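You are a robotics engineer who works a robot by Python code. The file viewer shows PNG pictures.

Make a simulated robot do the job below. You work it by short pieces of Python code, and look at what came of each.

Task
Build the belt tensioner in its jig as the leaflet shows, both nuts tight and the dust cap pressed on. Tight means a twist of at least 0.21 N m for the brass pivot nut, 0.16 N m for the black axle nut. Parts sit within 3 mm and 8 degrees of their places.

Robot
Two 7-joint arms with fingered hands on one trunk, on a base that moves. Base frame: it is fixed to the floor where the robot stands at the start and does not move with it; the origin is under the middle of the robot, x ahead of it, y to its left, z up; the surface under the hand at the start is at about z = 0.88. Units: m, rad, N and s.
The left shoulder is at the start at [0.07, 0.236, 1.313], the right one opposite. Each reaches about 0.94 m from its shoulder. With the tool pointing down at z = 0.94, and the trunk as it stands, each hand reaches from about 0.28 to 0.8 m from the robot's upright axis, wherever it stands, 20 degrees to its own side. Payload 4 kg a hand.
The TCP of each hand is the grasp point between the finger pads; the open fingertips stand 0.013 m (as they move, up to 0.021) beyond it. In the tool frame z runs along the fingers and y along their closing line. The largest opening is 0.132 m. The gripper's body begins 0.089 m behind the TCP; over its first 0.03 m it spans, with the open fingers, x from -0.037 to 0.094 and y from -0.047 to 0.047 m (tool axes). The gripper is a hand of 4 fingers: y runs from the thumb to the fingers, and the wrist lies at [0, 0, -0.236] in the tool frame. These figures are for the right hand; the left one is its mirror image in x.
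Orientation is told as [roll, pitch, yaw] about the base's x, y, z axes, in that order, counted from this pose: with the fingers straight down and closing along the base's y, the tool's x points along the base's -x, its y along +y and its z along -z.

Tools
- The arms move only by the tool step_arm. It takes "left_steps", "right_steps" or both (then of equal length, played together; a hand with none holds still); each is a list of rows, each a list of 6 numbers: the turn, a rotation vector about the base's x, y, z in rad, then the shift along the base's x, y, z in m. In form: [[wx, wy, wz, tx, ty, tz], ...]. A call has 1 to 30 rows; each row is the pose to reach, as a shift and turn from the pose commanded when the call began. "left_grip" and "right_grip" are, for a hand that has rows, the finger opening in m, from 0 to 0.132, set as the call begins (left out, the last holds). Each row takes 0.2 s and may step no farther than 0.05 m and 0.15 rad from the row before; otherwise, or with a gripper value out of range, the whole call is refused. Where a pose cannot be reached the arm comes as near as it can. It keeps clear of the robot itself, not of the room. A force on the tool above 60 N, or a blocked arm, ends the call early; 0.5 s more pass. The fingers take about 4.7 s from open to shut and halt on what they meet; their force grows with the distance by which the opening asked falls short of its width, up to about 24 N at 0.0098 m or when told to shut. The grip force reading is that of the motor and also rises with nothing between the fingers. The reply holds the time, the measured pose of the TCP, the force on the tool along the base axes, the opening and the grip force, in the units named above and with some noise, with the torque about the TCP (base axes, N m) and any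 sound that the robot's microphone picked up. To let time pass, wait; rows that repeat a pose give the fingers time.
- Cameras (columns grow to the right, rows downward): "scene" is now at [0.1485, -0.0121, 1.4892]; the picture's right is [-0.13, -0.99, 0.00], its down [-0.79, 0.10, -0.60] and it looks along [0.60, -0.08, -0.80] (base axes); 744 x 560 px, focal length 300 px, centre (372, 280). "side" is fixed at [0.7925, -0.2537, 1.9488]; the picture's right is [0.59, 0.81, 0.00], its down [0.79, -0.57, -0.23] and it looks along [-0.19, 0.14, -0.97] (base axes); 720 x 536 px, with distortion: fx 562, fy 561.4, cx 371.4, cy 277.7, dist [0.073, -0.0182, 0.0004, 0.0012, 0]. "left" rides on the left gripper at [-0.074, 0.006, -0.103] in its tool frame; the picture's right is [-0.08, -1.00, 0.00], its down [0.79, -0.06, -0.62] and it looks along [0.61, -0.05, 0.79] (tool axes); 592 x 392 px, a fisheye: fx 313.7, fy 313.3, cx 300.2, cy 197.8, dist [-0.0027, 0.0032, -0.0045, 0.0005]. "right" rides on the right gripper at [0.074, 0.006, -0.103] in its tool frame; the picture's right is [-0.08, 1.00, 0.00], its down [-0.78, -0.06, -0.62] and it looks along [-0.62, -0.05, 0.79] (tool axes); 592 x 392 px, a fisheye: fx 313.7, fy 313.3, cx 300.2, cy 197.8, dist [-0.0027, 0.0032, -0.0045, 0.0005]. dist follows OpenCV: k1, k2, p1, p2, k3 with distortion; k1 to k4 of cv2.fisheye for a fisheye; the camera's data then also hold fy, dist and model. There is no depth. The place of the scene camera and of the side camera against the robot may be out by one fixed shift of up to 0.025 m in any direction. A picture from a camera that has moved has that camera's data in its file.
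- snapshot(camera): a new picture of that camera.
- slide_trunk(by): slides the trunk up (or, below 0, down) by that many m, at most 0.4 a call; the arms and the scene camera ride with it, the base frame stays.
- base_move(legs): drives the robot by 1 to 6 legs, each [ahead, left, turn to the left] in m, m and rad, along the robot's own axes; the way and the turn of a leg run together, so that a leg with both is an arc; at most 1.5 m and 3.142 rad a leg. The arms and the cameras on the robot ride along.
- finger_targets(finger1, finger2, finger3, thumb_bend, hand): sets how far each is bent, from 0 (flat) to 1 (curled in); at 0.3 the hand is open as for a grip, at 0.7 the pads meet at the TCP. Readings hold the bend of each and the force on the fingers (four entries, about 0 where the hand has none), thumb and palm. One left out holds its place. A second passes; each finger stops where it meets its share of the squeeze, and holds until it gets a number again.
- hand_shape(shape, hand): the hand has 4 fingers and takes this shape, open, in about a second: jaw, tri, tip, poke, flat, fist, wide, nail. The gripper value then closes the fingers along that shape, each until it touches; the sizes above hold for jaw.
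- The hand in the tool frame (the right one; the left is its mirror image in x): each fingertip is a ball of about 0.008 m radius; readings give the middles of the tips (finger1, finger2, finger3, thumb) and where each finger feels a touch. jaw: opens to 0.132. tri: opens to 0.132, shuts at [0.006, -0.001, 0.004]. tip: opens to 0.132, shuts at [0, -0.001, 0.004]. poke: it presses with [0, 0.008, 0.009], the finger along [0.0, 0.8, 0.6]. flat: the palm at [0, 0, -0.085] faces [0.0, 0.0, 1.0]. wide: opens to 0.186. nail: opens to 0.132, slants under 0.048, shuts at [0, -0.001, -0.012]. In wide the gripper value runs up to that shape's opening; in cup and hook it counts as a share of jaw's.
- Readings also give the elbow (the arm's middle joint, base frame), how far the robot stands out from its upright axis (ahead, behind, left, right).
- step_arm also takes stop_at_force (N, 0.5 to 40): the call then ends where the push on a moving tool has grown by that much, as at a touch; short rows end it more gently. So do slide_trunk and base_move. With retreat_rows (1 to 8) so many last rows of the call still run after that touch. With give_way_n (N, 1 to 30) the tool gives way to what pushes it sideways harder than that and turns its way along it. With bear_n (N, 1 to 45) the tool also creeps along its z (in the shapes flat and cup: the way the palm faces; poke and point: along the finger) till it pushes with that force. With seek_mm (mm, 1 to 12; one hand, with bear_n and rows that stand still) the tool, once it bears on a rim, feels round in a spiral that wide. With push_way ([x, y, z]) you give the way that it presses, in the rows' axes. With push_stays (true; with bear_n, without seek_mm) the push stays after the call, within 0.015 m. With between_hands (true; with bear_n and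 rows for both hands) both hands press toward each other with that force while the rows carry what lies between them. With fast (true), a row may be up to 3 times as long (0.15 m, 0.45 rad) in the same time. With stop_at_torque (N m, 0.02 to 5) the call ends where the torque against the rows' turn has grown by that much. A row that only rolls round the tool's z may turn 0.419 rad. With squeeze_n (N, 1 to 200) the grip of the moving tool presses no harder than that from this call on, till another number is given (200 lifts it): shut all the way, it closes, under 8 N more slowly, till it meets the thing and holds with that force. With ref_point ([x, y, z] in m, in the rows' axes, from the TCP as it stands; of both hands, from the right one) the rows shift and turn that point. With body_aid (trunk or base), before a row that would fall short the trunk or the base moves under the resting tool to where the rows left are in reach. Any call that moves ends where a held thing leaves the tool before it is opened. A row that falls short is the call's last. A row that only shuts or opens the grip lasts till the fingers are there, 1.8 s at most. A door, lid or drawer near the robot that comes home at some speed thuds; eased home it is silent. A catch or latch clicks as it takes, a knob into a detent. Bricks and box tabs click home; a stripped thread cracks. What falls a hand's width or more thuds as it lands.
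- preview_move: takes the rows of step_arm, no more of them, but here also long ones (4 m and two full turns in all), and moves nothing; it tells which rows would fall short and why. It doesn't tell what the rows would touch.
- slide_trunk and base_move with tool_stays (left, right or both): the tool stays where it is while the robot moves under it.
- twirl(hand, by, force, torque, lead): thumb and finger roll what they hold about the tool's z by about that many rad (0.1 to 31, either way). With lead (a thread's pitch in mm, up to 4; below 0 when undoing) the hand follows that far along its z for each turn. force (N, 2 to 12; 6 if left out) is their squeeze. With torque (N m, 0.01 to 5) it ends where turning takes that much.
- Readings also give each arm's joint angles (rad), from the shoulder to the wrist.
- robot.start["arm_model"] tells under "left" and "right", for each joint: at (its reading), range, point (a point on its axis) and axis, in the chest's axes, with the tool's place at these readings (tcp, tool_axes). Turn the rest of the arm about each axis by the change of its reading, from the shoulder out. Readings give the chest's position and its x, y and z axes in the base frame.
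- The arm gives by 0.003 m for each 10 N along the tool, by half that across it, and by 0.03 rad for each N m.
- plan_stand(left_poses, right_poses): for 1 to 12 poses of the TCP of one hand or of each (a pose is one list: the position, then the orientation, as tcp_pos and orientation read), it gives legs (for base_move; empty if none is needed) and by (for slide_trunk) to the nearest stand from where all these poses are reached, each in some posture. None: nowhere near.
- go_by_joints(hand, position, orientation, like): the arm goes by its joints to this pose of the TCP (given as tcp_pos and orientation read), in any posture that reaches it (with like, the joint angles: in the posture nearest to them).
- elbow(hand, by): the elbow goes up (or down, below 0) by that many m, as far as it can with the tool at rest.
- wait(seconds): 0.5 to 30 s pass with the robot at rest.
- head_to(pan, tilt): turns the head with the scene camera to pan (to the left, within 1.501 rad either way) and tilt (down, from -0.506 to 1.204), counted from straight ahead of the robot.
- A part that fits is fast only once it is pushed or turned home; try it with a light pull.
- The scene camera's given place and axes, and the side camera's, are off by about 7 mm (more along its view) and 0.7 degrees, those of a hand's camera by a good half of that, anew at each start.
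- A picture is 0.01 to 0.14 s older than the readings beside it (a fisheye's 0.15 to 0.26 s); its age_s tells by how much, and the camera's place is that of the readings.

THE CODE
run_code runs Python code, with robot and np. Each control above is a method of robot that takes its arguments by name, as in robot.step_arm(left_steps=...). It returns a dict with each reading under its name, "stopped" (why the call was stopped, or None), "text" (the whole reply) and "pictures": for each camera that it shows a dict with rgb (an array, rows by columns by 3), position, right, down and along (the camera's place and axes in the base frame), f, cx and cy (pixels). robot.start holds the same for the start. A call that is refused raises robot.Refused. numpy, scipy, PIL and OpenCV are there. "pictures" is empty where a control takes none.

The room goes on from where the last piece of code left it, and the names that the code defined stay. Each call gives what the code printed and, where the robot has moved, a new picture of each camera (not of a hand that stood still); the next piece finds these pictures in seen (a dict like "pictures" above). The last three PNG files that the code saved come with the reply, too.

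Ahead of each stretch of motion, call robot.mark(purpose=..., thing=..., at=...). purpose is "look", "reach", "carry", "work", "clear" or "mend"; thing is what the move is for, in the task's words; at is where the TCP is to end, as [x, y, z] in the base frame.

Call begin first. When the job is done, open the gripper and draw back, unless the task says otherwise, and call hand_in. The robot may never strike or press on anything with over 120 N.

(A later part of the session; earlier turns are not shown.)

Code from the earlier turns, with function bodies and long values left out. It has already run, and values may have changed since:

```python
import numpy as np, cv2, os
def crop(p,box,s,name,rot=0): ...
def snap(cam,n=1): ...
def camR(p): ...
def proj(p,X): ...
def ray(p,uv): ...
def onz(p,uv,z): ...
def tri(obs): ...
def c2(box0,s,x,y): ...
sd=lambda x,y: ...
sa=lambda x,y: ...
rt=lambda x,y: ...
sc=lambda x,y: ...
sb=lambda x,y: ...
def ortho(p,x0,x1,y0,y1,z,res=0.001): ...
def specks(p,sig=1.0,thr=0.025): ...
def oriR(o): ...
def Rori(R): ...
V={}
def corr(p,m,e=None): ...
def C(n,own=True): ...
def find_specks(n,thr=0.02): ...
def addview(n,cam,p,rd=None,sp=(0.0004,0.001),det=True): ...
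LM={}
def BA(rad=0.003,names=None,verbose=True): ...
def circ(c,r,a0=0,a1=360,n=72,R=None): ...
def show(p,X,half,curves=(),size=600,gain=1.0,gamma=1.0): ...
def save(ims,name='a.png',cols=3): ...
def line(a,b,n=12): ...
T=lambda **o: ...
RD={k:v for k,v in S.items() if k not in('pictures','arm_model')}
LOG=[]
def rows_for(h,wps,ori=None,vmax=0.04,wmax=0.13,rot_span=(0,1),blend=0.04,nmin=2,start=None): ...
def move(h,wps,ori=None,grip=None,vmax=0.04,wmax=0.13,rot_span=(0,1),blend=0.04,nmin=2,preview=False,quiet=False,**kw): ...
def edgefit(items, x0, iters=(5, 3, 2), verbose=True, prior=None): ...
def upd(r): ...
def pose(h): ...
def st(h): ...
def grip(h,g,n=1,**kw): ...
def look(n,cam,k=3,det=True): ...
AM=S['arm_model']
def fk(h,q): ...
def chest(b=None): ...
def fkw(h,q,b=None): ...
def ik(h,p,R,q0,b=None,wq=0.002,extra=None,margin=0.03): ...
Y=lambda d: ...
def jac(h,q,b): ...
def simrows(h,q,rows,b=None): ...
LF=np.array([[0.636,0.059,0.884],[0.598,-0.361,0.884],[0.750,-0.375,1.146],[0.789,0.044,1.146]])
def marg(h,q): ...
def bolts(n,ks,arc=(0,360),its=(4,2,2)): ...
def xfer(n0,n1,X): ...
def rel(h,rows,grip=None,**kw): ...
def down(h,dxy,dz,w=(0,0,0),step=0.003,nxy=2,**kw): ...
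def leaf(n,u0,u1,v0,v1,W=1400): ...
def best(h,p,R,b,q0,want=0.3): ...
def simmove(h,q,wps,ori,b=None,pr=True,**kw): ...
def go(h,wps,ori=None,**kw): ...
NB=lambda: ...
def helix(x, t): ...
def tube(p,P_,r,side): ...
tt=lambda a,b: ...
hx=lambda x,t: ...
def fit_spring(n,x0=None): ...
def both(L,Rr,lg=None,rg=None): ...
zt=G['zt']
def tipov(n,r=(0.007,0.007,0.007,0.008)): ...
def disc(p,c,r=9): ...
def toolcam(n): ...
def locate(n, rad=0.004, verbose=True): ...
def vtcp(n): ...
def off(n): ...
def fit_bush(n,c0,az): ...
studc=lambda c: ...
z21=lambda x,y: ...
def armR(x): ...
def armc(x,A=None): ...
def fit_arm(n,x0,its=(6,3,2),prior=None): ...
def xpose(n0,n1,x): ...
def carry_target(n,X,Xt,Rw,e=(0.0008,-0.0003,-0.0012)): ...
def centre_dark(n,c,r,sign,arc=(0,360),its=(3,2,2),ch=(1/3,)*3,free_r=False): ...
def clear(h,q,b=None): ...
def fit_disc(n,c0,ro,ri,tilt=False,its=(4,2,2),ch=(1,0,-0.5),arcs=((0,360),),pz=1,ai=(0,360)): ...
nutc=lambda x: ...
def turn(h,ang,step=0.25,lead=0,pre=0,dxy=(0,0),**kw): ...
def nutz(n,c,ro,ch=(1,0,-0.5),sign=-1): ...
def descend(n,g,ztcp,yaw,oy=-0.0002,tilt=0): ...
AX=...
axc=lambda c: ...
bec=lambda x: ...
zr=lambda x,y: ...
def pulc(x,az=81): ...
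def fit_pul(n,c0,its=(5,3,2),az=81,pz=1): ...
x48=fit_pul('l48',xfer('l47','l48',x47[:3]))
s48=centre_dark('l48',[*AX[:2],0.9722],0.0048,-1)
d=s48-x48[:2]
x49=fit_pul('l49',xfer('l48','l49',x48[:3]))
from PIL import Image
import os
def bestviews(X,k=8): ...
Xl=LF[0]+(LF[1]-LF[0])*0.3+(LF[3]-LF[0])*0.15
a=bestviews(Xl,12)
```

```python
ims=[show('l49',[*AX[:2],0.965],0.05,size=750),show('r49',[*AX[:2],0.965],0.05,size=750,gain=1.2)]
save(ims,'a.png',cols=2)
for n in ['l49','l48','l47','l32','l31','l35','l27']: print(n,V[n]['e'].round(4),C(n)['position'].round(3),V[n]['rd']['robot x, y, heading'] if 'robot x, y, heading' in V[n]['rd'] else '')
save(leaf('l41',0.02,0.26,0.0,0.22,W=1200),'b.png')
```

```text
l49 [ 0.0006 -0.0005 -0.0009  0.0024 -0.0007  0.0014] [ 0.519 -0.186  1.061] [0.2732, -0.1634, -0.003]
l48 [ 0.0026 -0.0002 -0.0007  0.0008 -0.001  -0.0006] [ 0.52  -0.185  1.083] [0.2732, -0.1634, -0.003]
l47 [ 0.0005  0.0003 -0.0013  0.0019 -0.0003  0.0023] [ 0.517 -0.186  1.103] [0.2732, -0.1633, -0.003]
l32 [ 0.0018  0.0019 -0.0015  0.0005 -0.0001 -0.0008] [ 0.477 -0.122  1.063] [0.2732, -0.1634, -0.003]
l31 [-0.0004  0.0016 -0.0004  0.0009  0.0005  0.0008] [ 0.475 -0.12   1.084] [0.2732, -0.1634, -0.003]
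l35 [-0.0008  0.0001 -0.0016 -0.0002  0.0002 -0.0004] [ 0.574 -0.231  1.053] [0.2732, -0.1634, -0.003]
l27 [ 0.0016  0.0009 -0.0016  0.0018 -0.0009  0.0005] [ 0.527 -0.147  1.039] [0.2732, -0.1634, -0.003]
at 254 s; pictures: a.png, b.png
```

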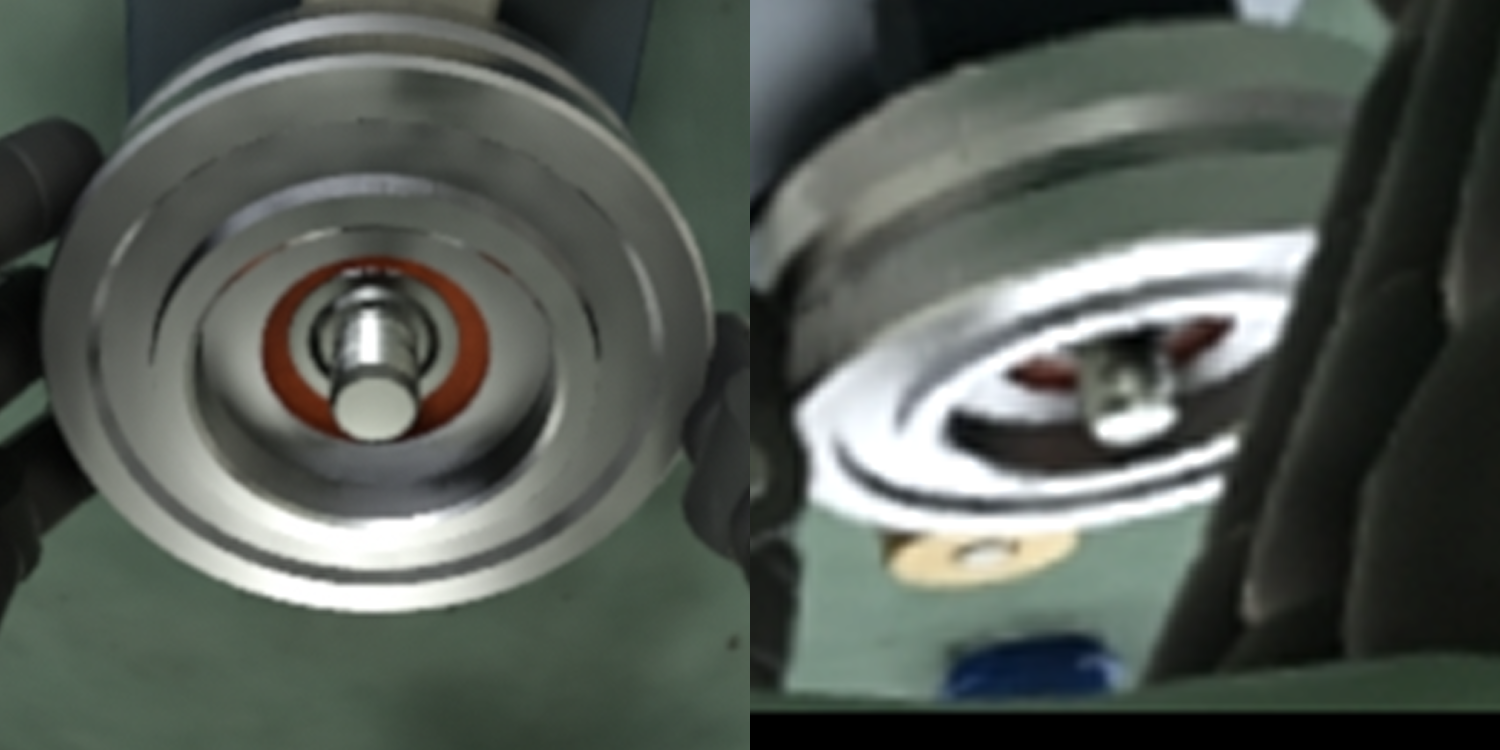

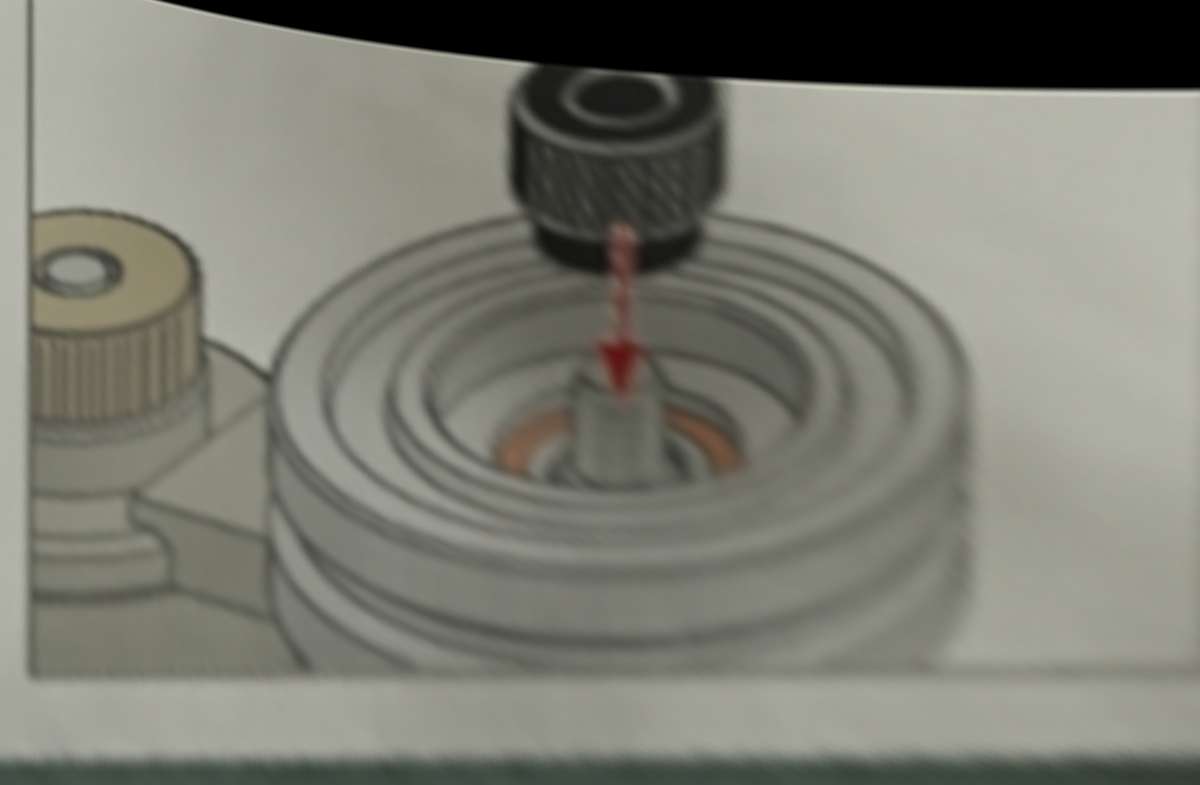

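```python
vs=['l49','l48','l47','l32','l31','l35']
def azv(n,c): return np.degrees(np.arctan2(*(C(n)['position']-c)[[1,0]]))
it=[]
for n in vs:
    a=azv(n,LM['blk'])
    it+=[(n,lambda x:circ(x[:3],x[4],0,360,30),1),(n,lambda x,a=a:circ(x[:3],x[3],a+100,a+260,20),1),(n,lambda x,a=a:circ(x[:3],x[3],a-70,a+70,20),-1),(n,lambda x,a=a:circ([x[0],x[1],zt],x[5],a-35,a+35,8),1)]
xb=edgefit(it,[*LM['blk'],0.014,0.0065,0.011],iters=(3,2,2))
save([show(n,xb[:3]-[0,0,0.01],0.028,[circ(xb[:3],xb[3],n=36),circ(xb[:3],xb[4],n=18),circ([xb[0],xb[1],zt],xb[5],n=24),circ([xb[0],xb[1],zt+0.008],xb[3],n=24)],size=450,gain=2,gamma=0.8) for n in vs],'a.png')
c=np.array([AX[0],AX[1],0.969])
xh=edgefit([('l49',lambda x:circ([x[0],x[1],0.969],x[2],81-70,81+40,30),-1),('l49',lambda x:circ([x[0],x[1],0.969],x[2],81+135,81+250,30),-1)],[AX[0],AX[1],0.0447],iters=(3,2))
c=np.array([xh[0],xh[1],0.969])
save(show('l49',c,0.035,[circ(c,0.0245),circ(c-[0,0,0.001],0.0235),circ(c-[0,0,0.010],0.0235),circ(c-[0,0,0.010],0.0155),circ([AX[0],AX[1],0.957],0.0075,n=24)],size=1100),'b.png')
qL=np.array(RD['left_joint angles']); qR=np.array(RD['right_joint angles'])
for bx in (0.20,0.16,0.126,0.09):
  for tr in (0.12,):
    b=(bx,-0.1635,0,tr)
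    for h,q0,ys in (('left',qL,(-60,0,40,81,130,170)),('right',qR,(0,45,85,130,180,230))):
        for nm,p in (('blk',[*xb[:2],0.905]),('blkhi',[*xb[:2],1.01]),('ax',[*AX[:2],0.985])):
            o=[]
            for y in ys:
                q,e=best(h,p,Y(y),b,q0); o.append(f"{y}:{marg(h,q):.2f}{'!' if e>0.002 else ''}/{clear(h,q,b).min():.2f}")
            print(bx,tr,h,nm,' '.join(o))
```

```text
fit [0.365, -0.24475, 0.90248, 0.01341, 0.00603, 0.01049] n 458 med 0.2
fit [0.5136, -0.2576, 0.04502] n 58 med 0.11
0.2 0.12 left blk -60:0.11/0.18 0:0.11/0.18 40:0.11/0.19 81:0.11/0.18 130:0.11/0.19 170:0.11/0.21
0.2 0.12 left blkhi -60:0.04/0.22 0:0.04/0.24 40:0.04/0.24 81:0.04/0.23 130:0.04/0.24 170:0.04/0.26
0.2 0.12 left ax -60:0.24/0.08 0:0.24/0.10 40:0.24/0.10 81:0.24/0.08 130:0.24/0.10 170:0.24/0.12
0.2 0.12 right blk 0:0.24/0.18 45:0.24/0.18 85:0.24/0.18 130:0.24/0.18 180:0.24/0.18 230:0.24/0.18
0.2 0.12 right blkhi 0:0.00!/0.23 45:0.00!/0.23 85:0.00!/0.22 130:0.00!/0.23 180:0.00!/0.23 230:0.00!/0.22
0.2 0.12 right ax 0:0.27/0.12 45:0.27/0.10 85:0.27/0.08 130:0.27/0.10 180:0.27/0.09 230:0.27/0.08
0.16 0.12 left blk -60:0.17/0.18 0:0.17/0.18 40:0.17/0.19 81:0.17/0.18 130:0.17/0.19 170:0.17/0.21
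0.16 0.12 left blkhi -60:0.11/0.22 0:0.11/0.24 40:0.11/0.24 81:0.11/0.23 130:0.11/0.24 170:0.11/0.26
0.16 0.12 left ax -60:0.26/0.08 0:0.26/0.10 40:0.27/0.10 81:0.27/0.08 130:0.27/0.10 170:0.27/0.12
0.16 0.12 right blk 0:0.28/0.21 45:0.28/0.19 85:0.29/0.18 130:0.29/0.19 180:0.29/0.18 230:0.28/0.18
0.16 0.12 right blkhi 0:0.01/0.26 45:0.01/0.24 85:0.01/0.23 130:0.01/0.24 180:0.01/0.23 230:0.01/0.22
0.16 0.12 right ax 0:0.29/0.12 45:0.29/0.10 85:0.29/0.08 130:0.29/0.10 180:0.31/0.09 230:0.37/0.08
0.126 0.12 left blk -60:0.21/0.18 0:0.21/0.18 40:0.21/0.19 81:0.21/0.18 130:0.21/0.19 170:0.21/0.21
0.126 0.12 left blkhi -60:0.17/0.22 0:0.17/0.24 40:0.17/0.24 81:0.17/0.23 130:0.17/0.24 170:0.17/0.26
0.126 0.12 left ax -60:0.27/0.08 0:0.28/0.10 40:0.28/0.10 81:0.28/0.08 130:0.28/0.10 170:0.28/0.12
0.126 0.12 right blk 0:0.28/0.21 45:0.29/0.19 85:0.29/0.18 130:0.29/0.19 180:0.32/0.18 230:0.32/0.18
0.126 0.12 right blkhi 0:0.07/0.26 45:0.07/0.24 85:0.07/0.23 130:0.07/0.24 180:0.07/0.24 230:0.07/0.22
0.126 0.12 right ax 0:0.29/0.12 45:0.29/0.10 85:0.29/0.08 130:0.29/0.10 180:0.34/0.09 230:0.41/0.08
0.09 0.12 left blk -60:0.25/0.18 0:0.25/0.18 40:0.25/0.19 81:0.25/0.18 130:0.25/0.19 170:0.25/0.21
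0.09 0.12 left blkhi -60:0.22/0.22 0:0.22/0.24 40:0.22/0.24 81:0.22/0.23 130:0.22/0.24 170:0.22/0.26
0.09 0.12 left ax -60:0.27/0.08 0:0.28/0.10 40:0.28/0.10 81:0.28/0.08 130:0.28/0.10 170:0.29/0.12
0.09 0.12 right blk 0:0.29/0.21 45:0.29/0.19 85:0.29/0.18 130:0.30/0.19 180:0.37/0.18 230:0.32/0.18
0.09 0.12 right blkhi 0:0.14/0.26 45:0.14/0.24 85:0.14/0.23 130:0.14/0.24 180:0.14/0.24 230:0.14/0.22
0.09 0.12 right ax 0:0.29/0.12 45:0.29/0.10 85:0.29/0.08 130:0.30/0.10 180:0.37/0.09 230:0.39/0.08
at 254 s; pictures: a.png, b.png
```

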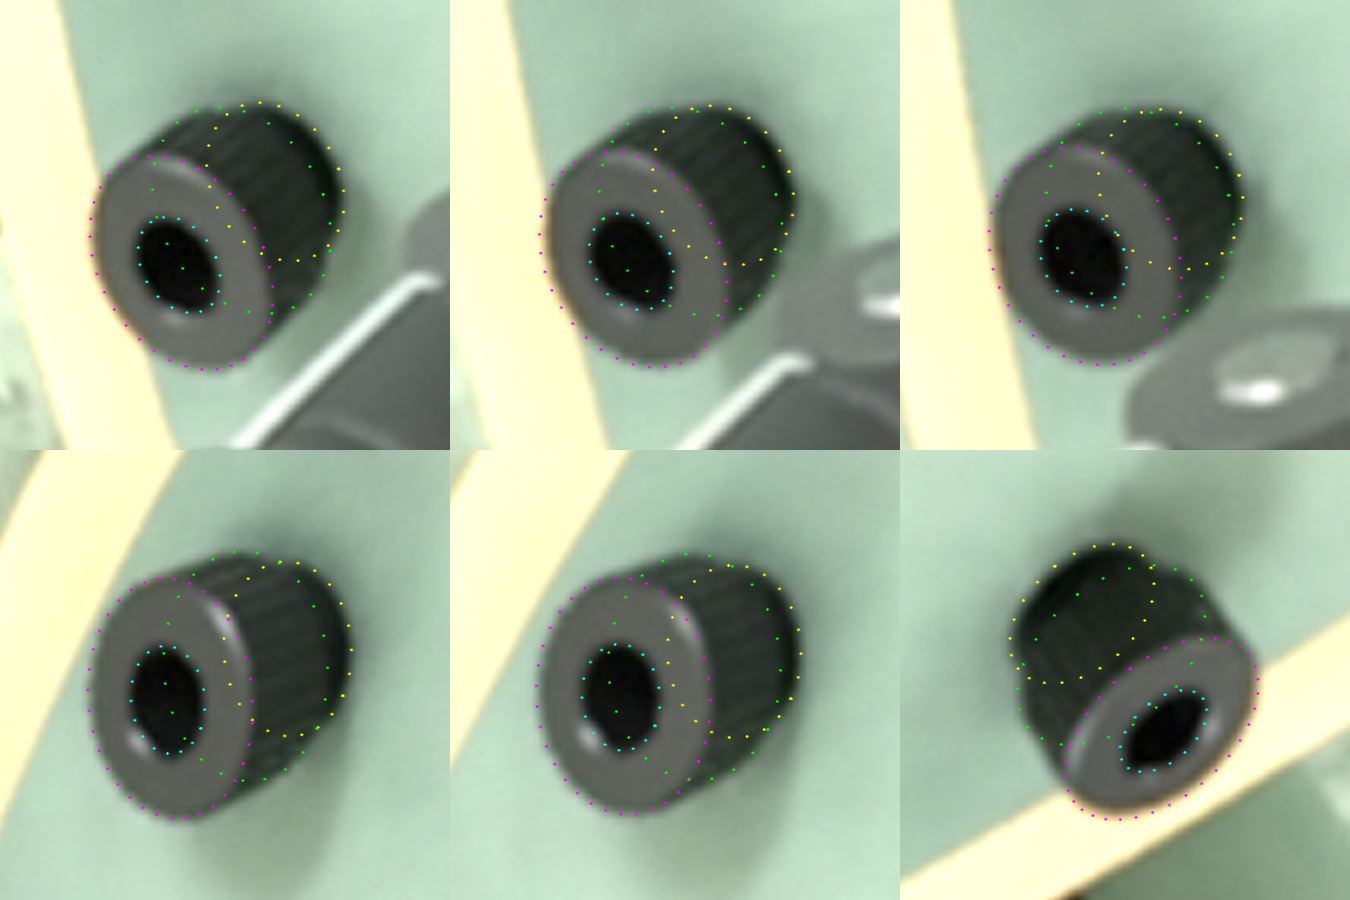

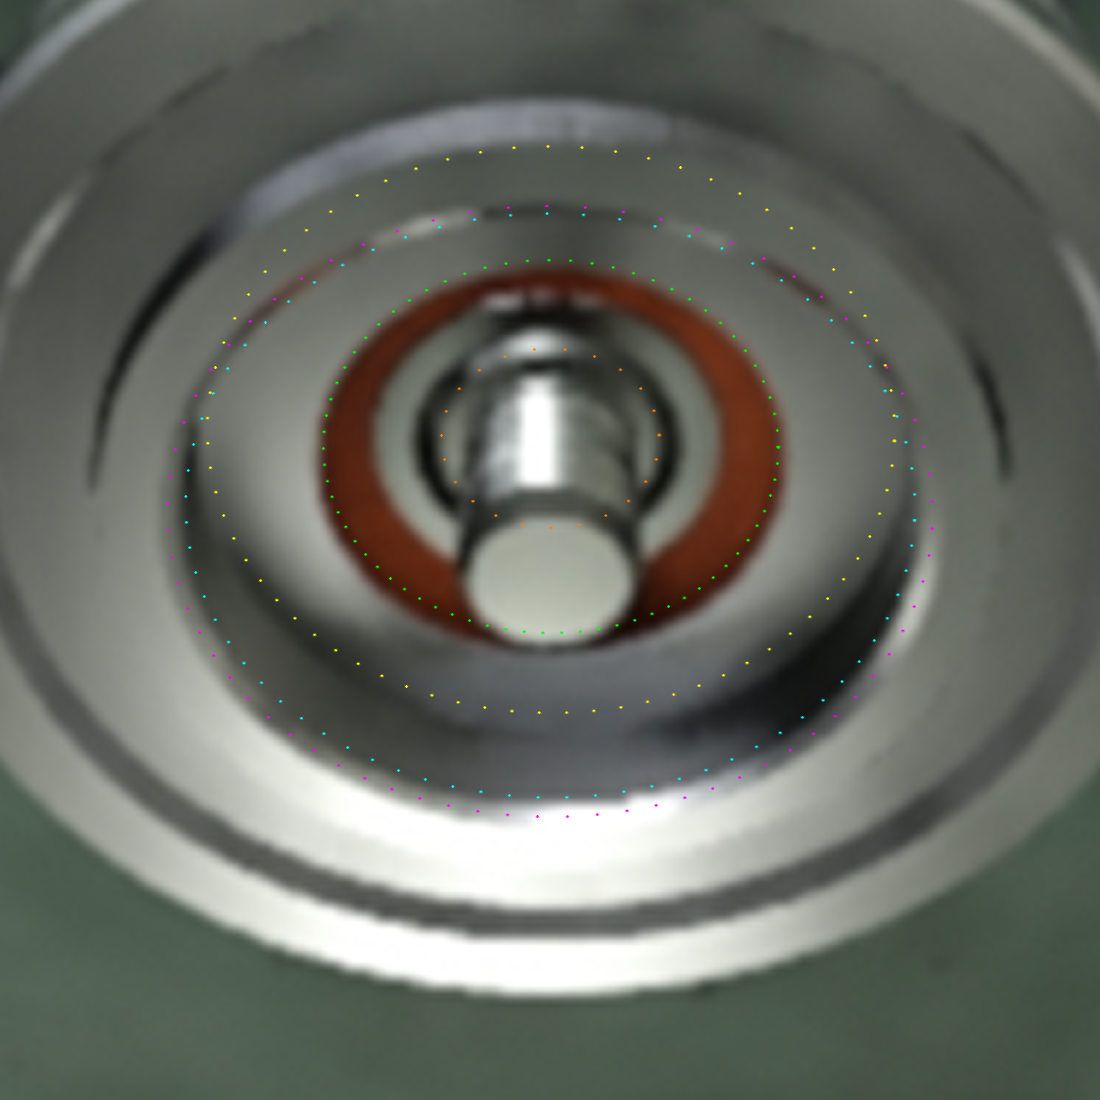

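```python
for r in LOG:
    if r.get('left_shape')=='tip':
        print(r['time_s'],np.round(r['left_tcp_pos'],4),'F',r['left_contact_force'],'T',r['left_wrist_torque'][2],'gap',r['left_finger_gap'],r['left_gripper_force'],'tips',r['left_fingertips'][1],r['left_fingertips'][3],'touch',r.get('left_touch'))
print([r for r in LOG if r.get('left_shape')=='tip'][-1]['left_fingertips'])
ims=[]
for n in ['l32','l35','l36','r32','r35','r37']:
    p=np.array(V[n]['rd']['left_tcp_pos']); ims.append(show(n,p,0.05,size=500,gain=1.8,gamma=0.8))
save(ims,'a.png')
```

```text
54.7 [0.729  0.0029 1.2803] F [0.4, -1.0, 0.5] T -0.02 gap 0.1321 0.2 tips [-0.0003, 0.0742, 0.0052] [-0.0002, -0.0752, 0.0041] touch None
58.3 [0.6915 0.1567 0.9624] F [-0.7, 0.0, 0.0] T 0.02 gap 0.0414 0.1 tips [-0.0008, 0.028, 0.0041] [0.0, -0.0302, 0.0028] touch None
60.6 [0.6871 0.1572 0.9208] F [-0.2, 0.3, -0.8] T 0.01 gap 0.0414 0.0 tips [-0.0008, 0.028, 0.0041] [0.0, -0.0302, 0.0028] touch None
62.5 [0.6871 0.1573 0.9208] F [0.5, -0.2, 0.2] T -0.01 gap 0.0188 7.9 tips [-0.0004, 0.0158, 0.0049] [-0.0005, -0.0169, 0.003] touch [None, [0.0002, 0.0113, 0.0044], None, [-0.0001, -0.01, 0.0037]]
66.3 [ 0.5262 -0.1721  1.0077] F [-0.3, -0.2, -1.0] T 0.01 gap 0.0188 8.3 tips [0.0002, 0.0176, 0.0055] [-0.0005, -0.0169, 0.003] touch [None, [0.0001, 0.0111, 0.0048], None, [-0.0003, -0.0097, 0.0036]]
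70.2 [ 0.5261 -0.1758  0.9609] F [-1.3, 1.2, -0.9] T 0.01 gap 0.0183 8.1 tips [0.0, 0.0158, 0.0046] [0.0001, -0.0183, 0.0029] touch [None, [0.0001, 0.0101, 0.0032], None, [0.0003, -0.0108, 0.0032]]
72.0 [ 0.5266 -0.175   0.9431] F [-1.1, 1.4, -0.1] T -0.03 gap 0.0181 7.3 tips [0.0, 0.0158, 0.0046] [-0.0001, -0.0173, 0.0031] touch [None, [-0.0002, 0.011, 0.0039], None, [0.0001, -0.0101, 0.0039]]
73.7 [ 0.5278 -0.1762  0.943 ] F [0.1, 0.4, 0.1] T -0.01 gap 0.0442 0.1 tips [-0.0003, 0.0301, 0.0049] [-0.0001, -0.0312, 0.0044] touch [None, [-0.0002, 0.011, 0.0039], None, [0.0001, -0.0101, 0.0039]]
78.6 [0.5583 0.2524 0.9403] F [0.0, 0.0, 0.4] T -0.01 gap 0.0443 0.1 tips [-0.0003, 0.0301, 0.0049] [0.0, -0.0325, 0.0039] touch [None, [-0.0002, 0.011, 0.0039], None, [0.0001, -0.0101, 0.0039]]
79.9 [0.5597 0.2486 0.9009] F [0.8, 0.0, 0.0] T -0.01 gap 0.0443 0.1 tips [-0.0003, 0.0301, 0.0049] [0.0, -0.0325, 0.0039] touch [None, [-0.0002, 0.011, 0.0039], None, [0.0001, -0.0101, 0.0039]]
81.7 [0.5596 0.2473 0.8948] F [0.4, -0.3, 0.0] T 0.05 gap 0.0448 0.1 tips [-0.0003, 0.0301, 0.0049] [0.0, -0.0325, 0.0039] touch [None, [-0.0002, 0.011, 0.0039], None, [0.0001, -0.0101, 0.0039]]
83.8 [0.5596 0.2474 0.8945] F [0.2, 0.3, 0.7] T -0.01 gap 0.0237 15.7 tips [-0.0003, 0.0168, 0.0054] [0.0, -0.0217, 0.0024] touch [None, [0.0, 0.011, 0.0038], None, [0.0004, -0.015, 0.0034]]
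85.2 [0.5628 0.239  0.9341] F [0.0, 0.1, -1.0] T 0.01 gap 0.0237 15.7 tips [-0.0007, 0.0167, 0.005] [0.0, -0.0217, 0.0024] touch [None, [0.0004, 0.0114, 0.0037], None, [-0.0004, -0.0153, 0.0031]]
90.6 [ 0.5194 -0.2186  0.9794] F [0.4, 0.4, -2.2] T -0.02 gap 0.0236 15.7 tips [-0.0007, 0.0167, 0.005] [0.0, -0.0217, 0.0024] touch [None, [0.0001, 0.0104, 0.0039], None, [0.0005, -0.015, 0.0028]]
91.8 [ 0.5164 -0.2163  0.9589] F [0.5, -0.2, -1.9] T -0.04 gap 0.0236 16.0 tips [-0.0007, 0.0167, 0.005] [0.0, -0.0217, 0.0024] touch [None, [-0.0001, 0.0111, 0.0042], None, [-0.0006, -0.0151, 0.003]]
95.0 [ 0.5164 -0.2188  0.9375] F [0.5, -0.6, -0.8] T 0.03 gap 0.0237 16.3 tips [-0.0007, 0.0167, 0.005] [0.0, -0.0217, 0.0024] touch [None, [0.0, 0.0118, 0.0036], None, [0.0007, -0.0147, 0.0029]]
96.7 [ 0.5165 -0.2189  0.9377] F [0.7, 0.0, 0.1] T 0.05 gap 0.0522 0.0 tips [-0.001, 0.0333, 0.0053] [0.0003, -0.0361, 0.0032] touch [None, [0.0, 0.0118, 0.0036], None, [0.0007, -0.0147, 0.0029]]
101.6 [0.9422 0.1013 0.9346] F [0.7, -0.7, 0.5] T 0.0 gap 0.0522 0.1 tips [0.0004, 0.0334, 0.0051] [0.0003, -0.0361, 0.0032] touch [None, [0.0, 0.0118, 0.0036], None, [0.0007, -0.0147, 0.0029]]
103.1 [0.9386 0.0996 0.8949] F [-0.1, -0.2, 0.0] T -0.01 gap 0.0522 0.1 tips [0.0004, 0.0334, 0.0051] [0.0003, -0.0361, 0.0032] touch [None, [0.0, 0.0118, 0.0036], None, [0.0007, -0.0147, 0.0029]]
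104.3 [0.9403 0.1    0.8943] F [0.5, 0.4, 1.3] T 0.01 gap 0.0523 0.0 tips [0.0004, 0.0334, 0.0051] [0.0003, -0.0361, 0.0032] touch [None, [-0.0023, 0.0342, 0.0145], None, None]
107.0 [0.9403 0.1008 0.895 ] F [-0.6, -0.9, -0.4] T 0.01 gap 0.0279 12.4 tips [0.0, 0.0202, 0.0048] [0.0001, -0.0233, 0.0028] touch [None, [0.0003, 0.0152, 0.0048], None, [-0.0013, -0.0172, 0.0035]]
112.0 [ 0.5263 -0.173   0.981 ] F [-0.3, 0.1, -0.7] T 0.03 gap 0.0278 11.7 tips [0.0, 0.0202, 0.0048] [0.0001, -0.0233, 0.0028] touch [None, [0.0003, 0.0146, 0.0052], None, [0.0001, -0.0155, 0.0036]]
115.0 [ 0.5276 -0.1742  0.9611] F [-1.6, -1.6, -0.3] T -0.01 gap 0.0276 12.0 tips [0.0006, 0.0207, 0.0055] [0.0001, -0.0233, 0.0028] touch [None, [-0.0008, 0.0153, 0.005], None, [-0.0005, -0.0155, 0.0036]]
118.4 [ 0.526  -0.1738  0.962 ] F [-2.7, 0.8, 2.3] T 0.05 gap 0.0277 11.8 tips [0.0006, 0.0207, 0.0055] [0.0, -0.022, 0.0028] touch [None, [0.0, 0.0168, 0.0043], None, [0.0002, -0.0149, 0.0034]]
161.7 [ 0.5276 -0.1739  0.9576] F [-0.4, -0.8, 0.2] T 0.0 gap 0.0368 0.2 tips [0.0002, 0.0272, 0.0064] [0.0001, -0.0292, 0.0037] touch [None, [0.0, 0.0168, 0.0043], None, [0.0002, -0.0149, 0.0034]]
203.4 [ 0.5257 -0.1743  0.9536] F [0.7, -0.6, -0.1] T 0.01 gap 0.0341 0.0 tips [0.0, 0.0256, 0.0058] [0.0004, -0.0284, 0.0035] touch [None, [0.0, 0.0168, 0.0043], None, [0.0002, -0.0149, 0.0034]]
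205.7 [ 0.5267 -0.1723  0.9563] F [0.0, 0.1, 0.2] T 0.03 gap 0.0373 0.0 tips [0.0007, 0.0286, 0.006] [-0.0001, -0.0296, 0.0039] touch [None, [0.0, 0.0168, 0.0043], None, [0.0002, -0.0149, 0.0034]]
207.0 [ 0.527  -0.1741  0.9564] F [2.6, -0.8, 0.5] T 0.01 gap 0.0253 20.5 tips [0.0, 0.0207, 0.0056] [0.0003, -0.0218, 0.0025] touch [None, [0.0012, 0.0166, 0.0046], None, [0.0015, -0.017, 0.0025]]
211.1 [ 0.5265 -0.1736  0.9568] F [0.0, -1.5, -0.7] T 0.22 gap 0.0253 19.8 tips [0.0, 0.0207, 0.0056] [0.0003, -0.0218, 0.0025] touch [None, [-0.0007, 0.0155, 0.005], None, [0.0002, -0.0165, 0.0027]]
214.1 [ 0.5269 -0.1737  0.9568] F [-0.9, -0.4, 0.2] T 0.28 gap 0.0252 20.2 tips [0.0, 0.0207, 0.0056] [0.0003, -0.0218, 0.0025] touch [None, [-0.0003, 0.0155, 0.0047], None, [0.0, -0.0156, 0.0032]]
216.2 [ 0.5266 -0.1737  0.9568] F [-0.4, -0.2, 0.7] T 0.35 gap 0.0253 19.7 tips [0.0, 0.0207, 0.0056] [0.0003, -0.0218, 0.0025] touch [None, [-0.0003, 0.0164, 0.005], None, [0.0007, -0.0163, 0.0025]]
217.8 [ 0.526  -0.1733  0.9567] F [0.1, -0.2, 0.3] T -0.03 gap 0.0549 0.0 tips [0.0001, 0.0355, 0.0068] [0.0001, -0.0372, 0.0037] touch [None, [-0.0003, 0.0164, 0.005], None, [0.0007, -0.0163, 0.0025]]
221.5 [0.5708 0.0374 0.934 ] F [-0.1, 0.3, -0.7] T -0.01 gap 0.0555 0.2 tips [0.0001, 0.0355, 0.0068] [0.0001, -0.0372, 0.0037] touch [None, [-0.0003, 0.0164, 0.005], None, [0.0007, -0.0163, 0.0025]]
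223.0 [0.5703 0.0369 0.8983] F [0.0, 0.1, -0.2] T 0.02 gap 0.0555 0.1 tips [0.0001, 0.0355, 0.0068] [0.0001, -0.0372, 0.0037] touch [None, [-0.0003, 0.0164, 0.005], None, [0.0007, -0.0163, 0.0025]]
224.4 [0.573  0.0368 0.896 ] F [-0.2, 0.3, 0.6] T 0.0 gap 0.0555 0.0 tips [0.0001, 0.0355, 0.0068] [0.0001, -0.0372, 0.0037] touch [None, None, None, [0.0001, -0.0419, 0.014]]
226.1 [0.573  0.0371 0.896 ] F [0.7, 0.1, 1.1] T -0.02 gap 0.0343 11.1 tips [0.0, 0.0235, 0.0058] [0.0004, -0.0281, 0.0038] touch [None, [0.0, 0.0184, 0.0041], None, [-0.0002, -0.0229, 0.0047]]
229.9 [ 0.5118 -0.2562  0.9935] F [-0.8, -0.3, -0.5] T -0.02 gap 0.0343 11.8 tips [0.0, 0.0235, 0.0058] [0.0001, -0.0274, 0.003] touch [None, [0.0, 0.0178, 0.0048], None, [0.0003, -0.021, 0.004]]
231.1 [ 0.5114 -0.2569  0.9737] F [-0.2, -1.2, -1.1] T -0.01 gap 0.0343 12.2 tips [0.0, 0.0235, 0.0058] [0.0001, -0.0274, 0.003] touch [None, [0.0002, 0.0183, 0.0049], None, [0.0, -0.0209, 0.0044]]
234.2 [ 0.5102 -0.2578  0.9586] F [-0.1, -0.9, -0.7] T -0.01 gap 0.0342 11.9 tips [-0.0002, 0.0235, 0.0055] [0.0001, -0.0274, 0.003] touch [None, [0.0001, 0.0189, 0.0053], None, [0.0002, -0.0212, 0.004]]
[[-0.0224, 0.0867, 0.0], [-0.0002, 0.0235, 0.0055], [0.0233, 0.0781, 0.0033], [0.0001, -0.0274, 0.003]]
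at 254 s; pictures: a.png
```

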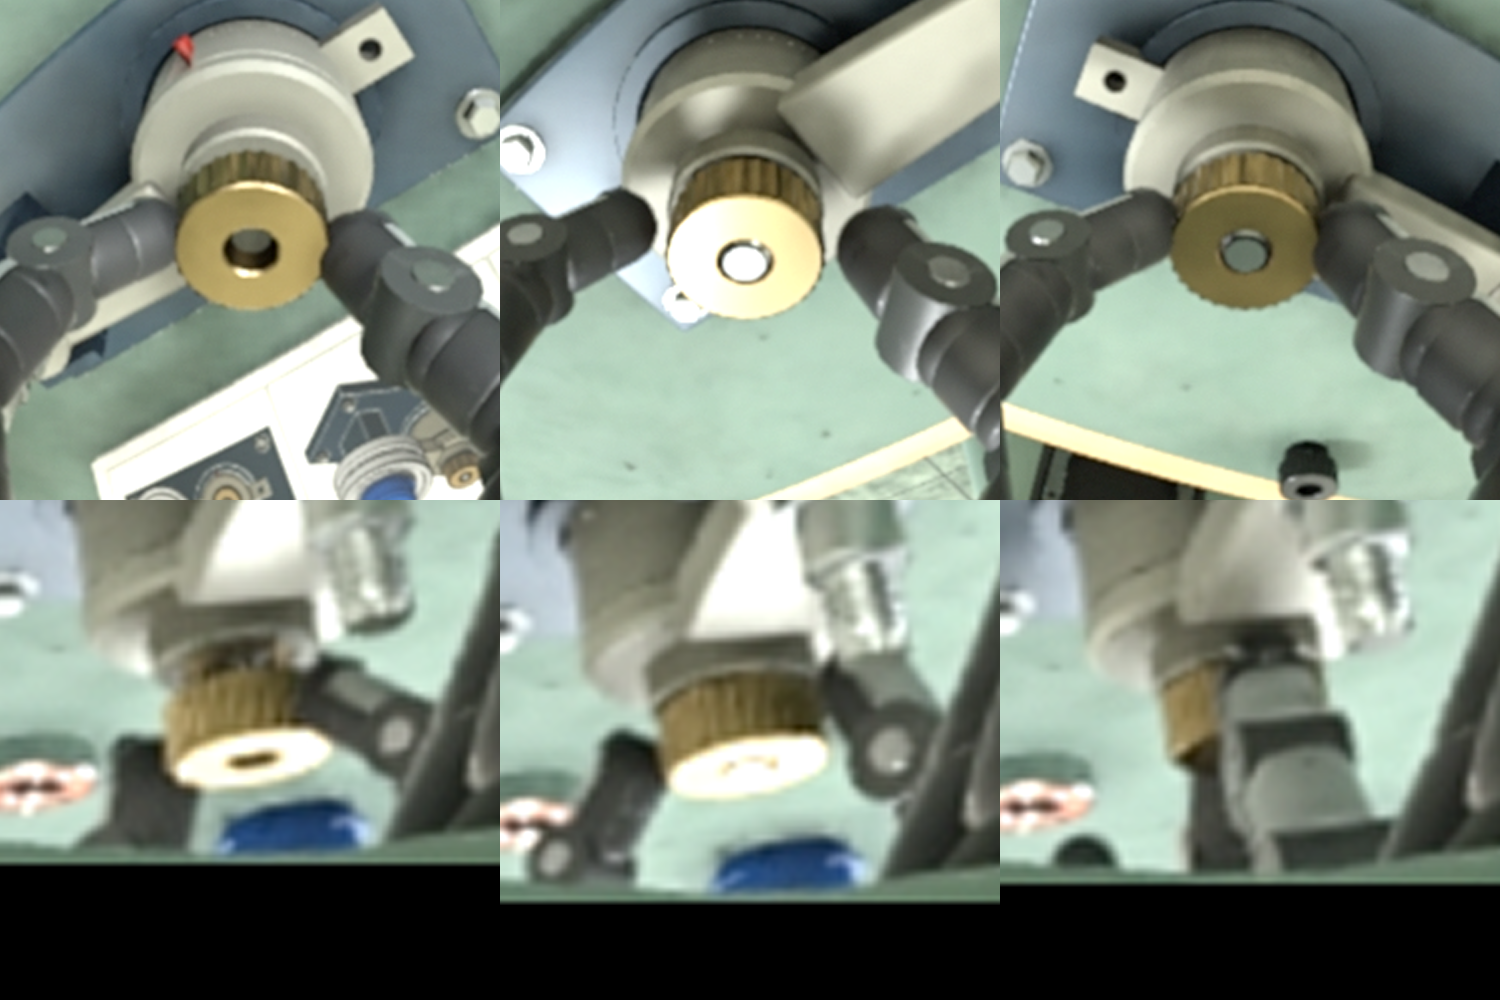

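```python
print(np.round(AM['left']['range'],2).tolist())
b0=(0.2732,-0.1634,-0.003,0.12)
q1=simmove('left',qL,[[0.512,-0.258,1.005]],95,b0,rot_span=(0.4,1))
for bx in (0.126,0.11):
    b=(bx,-0.1634,-0.003,0.12); print(b,fkw('left',q1,b)[0])
    q=simmove('left',q1,[[0.365,-0.2447,0.94]],140,b)
    q=simmove('left',q,[[0.365,-0.2447,0.902]],140,b)
    q=simmove('left',q,[[0.365,-0.2447,1.02],[0.5136,-0.2575,1.012]],200,b)
    q=simmove('left',q,[[0.5136,-0.2575,0.983]],200,b)
    for y in (110,20,-70,-120): q=simmove('left',q,[[0.5136,-0.2575,0.983]],y,b,wmax=0.4)
    for y in (-30,60): q=simmove('left',q,[[0.5136,-0.2575,0.983]],y,b,wmax=0.4)
    print('cap')
    q=simmove('left',q,[[0.5136,-0.2575,1.02],[0.487,0.05,1.0],[0.487,0.148,0.94]],60,b)
    q=simmove('left',q,[[0.487,0.148,0.9]],60,b)
    q=simmove('left',q,[[0.487,0.148,1.0],[0.5136,-0.2575,1.02]],60,b)
```

```text
[[-1.15, 2.97], [-0.4, 2.57], [-2.57, 2.57], [0.03, 2.51], [-1.47, 1.47], [-2.01, 2.01], [-3.0, 3.0]]
 rows 5 err 0.0 marg 0.12 clr [0.211 0.197 0.125 0.149 0.075 0.166] q [ 1.51 -0.25 -1.93  1.99 -1.27 -0.18  0.74] elbow [ 0.67 -0.04  1.4 ]
(0.126, -0.1634, -0.003, 0.12) [ 0.3648 -0.258   1.005 ]
 rows 10 err 0.0 marg 0.15 clr [0.283 0.312 0.241 0.313 0.212 0.236] q [ 1.33 -0.2  -2.02  1.89 -1.26 -0.35  1.4 ] elbow [ 0.52 -0.03  1.34]
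 rows 2 err 0.0 marg 0.19 clr [0.277 0.293 0.223 0.305 0.199 0.217] q [ 1.27 -0.21 -2.09  1.8  -1.19 -0.39  1.32] elbow [ 0.51 -0.03  1.32]
 rows 12 err 0.0 marg 0.03 clr [0.254 0.22  0.149 0.228 0.116 0.139] q [ 1.42 -0.07 -1.76  1.64 -1.4  -0.16  2.06] elbow [0.54 0.02 1.38]
 rows 2 err 0.0 marg 0.09 clr [0.235 0.205 0.134 0.213 0.101 0.125] q [ 1.38 -0.07 -1.81  1.59 -1.35 -0.19  2.02] elbow [0.54 0.02 1.36]
 rows 7 err 0.0 marg 0.12 clr [0.235 0.205 0.134 0.19  0.088 0.12 ] q [ 1.55 -0.13 -2.    1.64 -1.15 -0.05  0.54] elbow [ 0.54 -0.    1.41]
 rows 7 err 0.0 marg 0.16 clr [0.245 0.205 0.134 0.102 0.084 0.152] q [ 1.74 -0.24 -2.21  1.68 -0.88  0.1  -0.89] elbow [ 0.53 -0.04  1.47]
 rows 7 err 0.0 marg 0.0 clr [0.255 0.205 0.134 0.093 0.076 0.193] q [ 1.94 -0.4  -2.43  1.72 -0.54  0.21 -2.28] elbow [ 0.5  -0.08  1.52]
 rows 4 err 0.0543 marg 0.0 clr [0.26  0.205 0.134 0.132 0.072 0.169] q [ 2.09 -0.4  -2.38  1.92 -0.48  0.16 -3.  ] elbow [ 0.48 -0.08  1.57]
 rows 7 err 0.0 marg 0.01 clr [0.257 0.205 0.134 0.097 0.099 0.204] q [ 1.8  -0.28 -2.28  1.69 -0.78  0.14 -1.71] elbow [ 0.52 -0.05  1.49]
 rows 7 err 0.0 marg 0.13 clr [0.248 0.205 0.134 0.093 0.088 0.193] q [ 1.6  -0.15 -2.05  1.65 -1.08 -0.01 -0.3 ] elbow [ 0.54 -0.01  1.43]
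cap
 rows 15 err 0.0 marg 0.1 clr [0.251 0.208 0.137 0.139 0.091 0.196] q [ 1.71  0.98 -2.46  2.12 -0.84 -0.3  -1.11] elbow [0.41 0.35 1.44]
 rows 2 err 0.0 marg 0.1 clr [0.257 0.228 0.161 0.201 0.111 0.206] q [ 1.6   0.93 -2.47  2.02 -0.75 -0.32 -1.15] elbow [0.42 0.34 1.42]
 rows 16 err 0.0 marg 0.1 clr [0.26  0.224 0.153 0.154 0.107 0.21 ] q [ 1.67 -0.13 -2.    1.71 -1.12  0.04 -0.27] elbow [ 0.54 -0.    1.45]
(0.11, -0.1634, -0.003, 0.12) [ 0.3488 -0.258   1.005 ]
 rows 10 err 0.0 marg 0.15 clr [0.296 0.312 0.241 0.32  0.212 0.236] q [ 1.34 -0.18 -2.01  1.87 -1.25 -0.33  1.35] elbow [ 0.51 -0.02  1.34]
 rows 2 err 0.0 marg 0.21 clr [0.29  0.293 0.223 0.305 0.199 0.217] q [ 1.28 -0.19 -2.08  1.78 -1.18 -0.37  1.27] elbow [ 0.5  -0.02  1.32]
 rows 12 err 0.0 marg 0.04 clr [0.255 0.22  0.149 0.228 0.116 0.139] q [ 1.43 -0.06 -1.76  1.59 -1.39 -0.14  2.01] elbow [0.52 0.02 1.38]
 rows 2 err 0.0 marg 0.1 clr [0.236 0.205 0.134 0.213 0.101 0.125] q [ 1.39 -0.07 -1.8   1.54 -1.35 -0.18  1.97] elbow [0.52 0.02 1.36]
 rows 7 err 0.0 marg 0.13 clr [0.236 0.205 0.134 0.19  0.088 0.12 ] q [ 1.56 -0.13 -2.01  1.59 -1.14 -0.02  0.5 ] elbow [ 0.52 -0.    1.42]
 rows 7 err 0.0 marg 0.16 clr [0.247 0.205 0.134 0.102 0.084 0.152] q [ 1.75 -0.24 -2.23  1.64 -0.85  0.14 -0.92] elbow [ 0.51 -0.04  1.48]
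 rows 7 err 0.0 marg 0.01 clr [0.257 0.205 0.134 0.093 0.076 0.193] q [ 1.93 -0.39 -2.44  1.68 -0.54  0.24 -2.32] elbow [ 0.48 -0.08  1.52]
 rows 4 err 0.0659 marg 0.01 clr [0.262 0.205 0.134 0.132 0.072 0.172] q [ 2.11 -0.39 -2.38  1.92 -0.47  0.18 -3.  ] elbow [ 0.46 -0.08  1.58]
 rows 7 err 0.0 marg 0.01 clr [0.259 0.205 0.134 0.097 0.101 0.216] q [ 1.81 -0.28 -2.3   1.65 -0.77  0.17 -1.75] elbow [ 0.51 -0.05  1.49]
 rows 7 err 0.0 marg 0.13 clr [0.249 0.205 0.134 0.093 0.088 0.193] q [ 1.6  -0.15 -2.06  1.6  -1.08  0.02 -0.34] elbow [ 0.52 -0.01  1.43]
cap
 rows 15 err 0.0 marg 0.11 clr [0.253 0.208 0.137 0.139 0.091 0.196] q [ 1.71  0.95 -2.45  2.07 -0.84 -0.26 -1.11] elbow [0.4  0.34 1.44]
 rows 2 err 0.0 marg 0.11 clr [0.258 0.228 0.161 0.201 0.111 0.206] q [ 1.6   0.9  -2.46  1.98 -0.75 -0.29 -1.15] elbow [0.42 0.33 1.42]
 rows 16 err 0.0 marg 0.11 clr [0.261 0.224 0.153 0.154 0.107 0.21 ] q [ 1.67 -0.13 -2.    1.66 -1.12  0.06 -0.31] elbow [ 0.52 -0.    1.45]
at 254 s; pictures: none, as the robot has not moved
```

```python
print(sorted({tuple(np.round(r['robot x, y, heading'],2)) for r in LOG if 'robot x, y, heading' in r}))
robot.mark(purpose='clear',thing='pulley',at=[0.512,-0.25,1.005])
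upd(robot.hand_shape(shape='tip',hand='left')); st('left')
go('left',[[0.512,-0.258,0.99],[0.512,-0.25,1.005]],98,grip=0.046,vmax=0.025,rot_span=(0.3,1))
robot.mark(purpose='reach',thing='black axle nut',at=[0.365,-0.2447,0.902])
r=upd(robot.base_move(legs=[[-0.147,-0.015,0]])); print(r['text'])
```

```text
[(np.float64(-0.0), np.float64(-0.0), np.float64(-0.0)), (np.float64(0.14), np.float64(0.07), np.float64(-0.01)), (np.float64(0.27), np.float64(-0.16), np.float64(-0.0))]
time_s: 254.9 | tcp_pos: [0.5123, -0.2575, 0.9587] | orientation: [0.002, 0.0, 1.412] | contact_force: [1.0, 0.6, 0.5] | wrist_torque: [0.01, 0.03, 0.0] | finger_gap: 0.1319 | gripper_force: 0.0 | shape: tip | bend: [0.06, 0.3, 0.08, 0.31] | finger forces: [0.0, 0.1, 0.0, 0.1, 0.1, 0.0] | fingertips: [[-0.0233, 0.0967, -0.0069], [0.0, 0.0739, 0.0059], [0.0236, 0.0964, -0.0085], [-0.0001, -0.0732, 0.0051]] | joint angles: [1.463, -0.279, -2.051, 1.908, -1.176, -0.246, 0.436] | elbow: [0.6648, -0.0482, 1.3827] | stopped: None | camtcp None
time_s: 256.6 | tcp_pos: [0.5116, -0.251, 1.0056] | orientation: [-0.004, 0.001, 1.716] | contact_force: [-0.5, 0.1, -0.3] | wrist_torque: [-0.04, 0.01, 0.02] | finger_gap: 0.0587 | gripper_force: 0.0 | shape: tip | bend: [0.04, 0.55, 0.0, 0.49] | finger forces: [0.0, 0.0, 0.0, 0.0, 0.1, 0.0] | fingertips: [[-0.0238, 0.0979, -0.0082], [0.0005, 0.0333, 0.0051], [0.0227, 0.1027, -0.0125], [0.0005, -0.0432, 0.0039]] | joint angles: [1.52, -0.239, -1.934, 2.012, -1.274, -0.199, 0.808] | elbow: [0.6736, -0.0382, 1.4046] | left joints allow a turn about the tool's z of: [3.142, -2.094] | stopped: None | camtcp None
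time_s: 258.7
left_tcp_pos: [0.3624, -0.2661, 1.0038]
left_orientation: [-0.004, 0.002, 1.712]
left_contact_force: [-0.1, 0.0, -0.8]
left_wrist_torque: [0.02, 0.0, -0.01]
left_finger_gap: 0.0464
left_gripper_force: 0.0
left_shape: tip
left_bend: [0.07, 0.56, 0.04, 0.56]
left_finger forces: [0.0, 0.0, 0.0, 0.0, 0.1, 0.0]
left_fingertips: [[-0.0229, 0.0962, -0.0055], [0.0001, 0.031, 0.0046], [0.0226, 0.098, -0.0073], [0.0, -0.0335, 0.0029]]
left_joint angles: [1.518, -0.239, -1.934, 2.012, -1.274, -0.199, 0.806]
left_elbow: [0.525, -0.0536, 1.4092]
right_tcp_pos: [0.4203, -0.478, 0.9792]
right_orientation: [0.005, 0.003, 1.48]
right_contact_force: [0.0, -0.6, -0.2]
right_wrist_torque: [0.01, 0.01, 0.01]
right_finger_gap: 0.0607
right_gripper_force: 0.0
right_shape: jaw
right_bend: [0.52, 0.52, 0.52, 0.51]
right_finger forces: [0.0, 0.0, 0.1, 0.0, 0.0, 0.1]
right_fingertips: [[0.0226, 0.0382, 0.0053], [0.0001, 0.0384, 0.0055], [-0.0231, 0.0381, 0.0043], [-0.0001, -0.0401, 0.004]]
right_joint angles: [1.525, 1.178, -2.138, 2.361, -1.133, -0.431, -0.391]
right_elbow: [0.3524, -0.7246, 1.4097]
trunk travel left (down, up): [-0.914, 0.026]
robot x, y, heading: [0.1241, -0.1774, -0.002]
stands out: [0.474, 0.288, 0.302, 0.624]
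chest position: [0.128, -0.1803, 1.4345]
chest axes: [[1.0, -0.0029, -0.0015], [0.0029, 1.0, 0.0022], [0.0015, -0.0022, 1.0]]
head pan, tilt: [-0.127, 0.92]
at 259 s; pictures: scene, right, left, side
```

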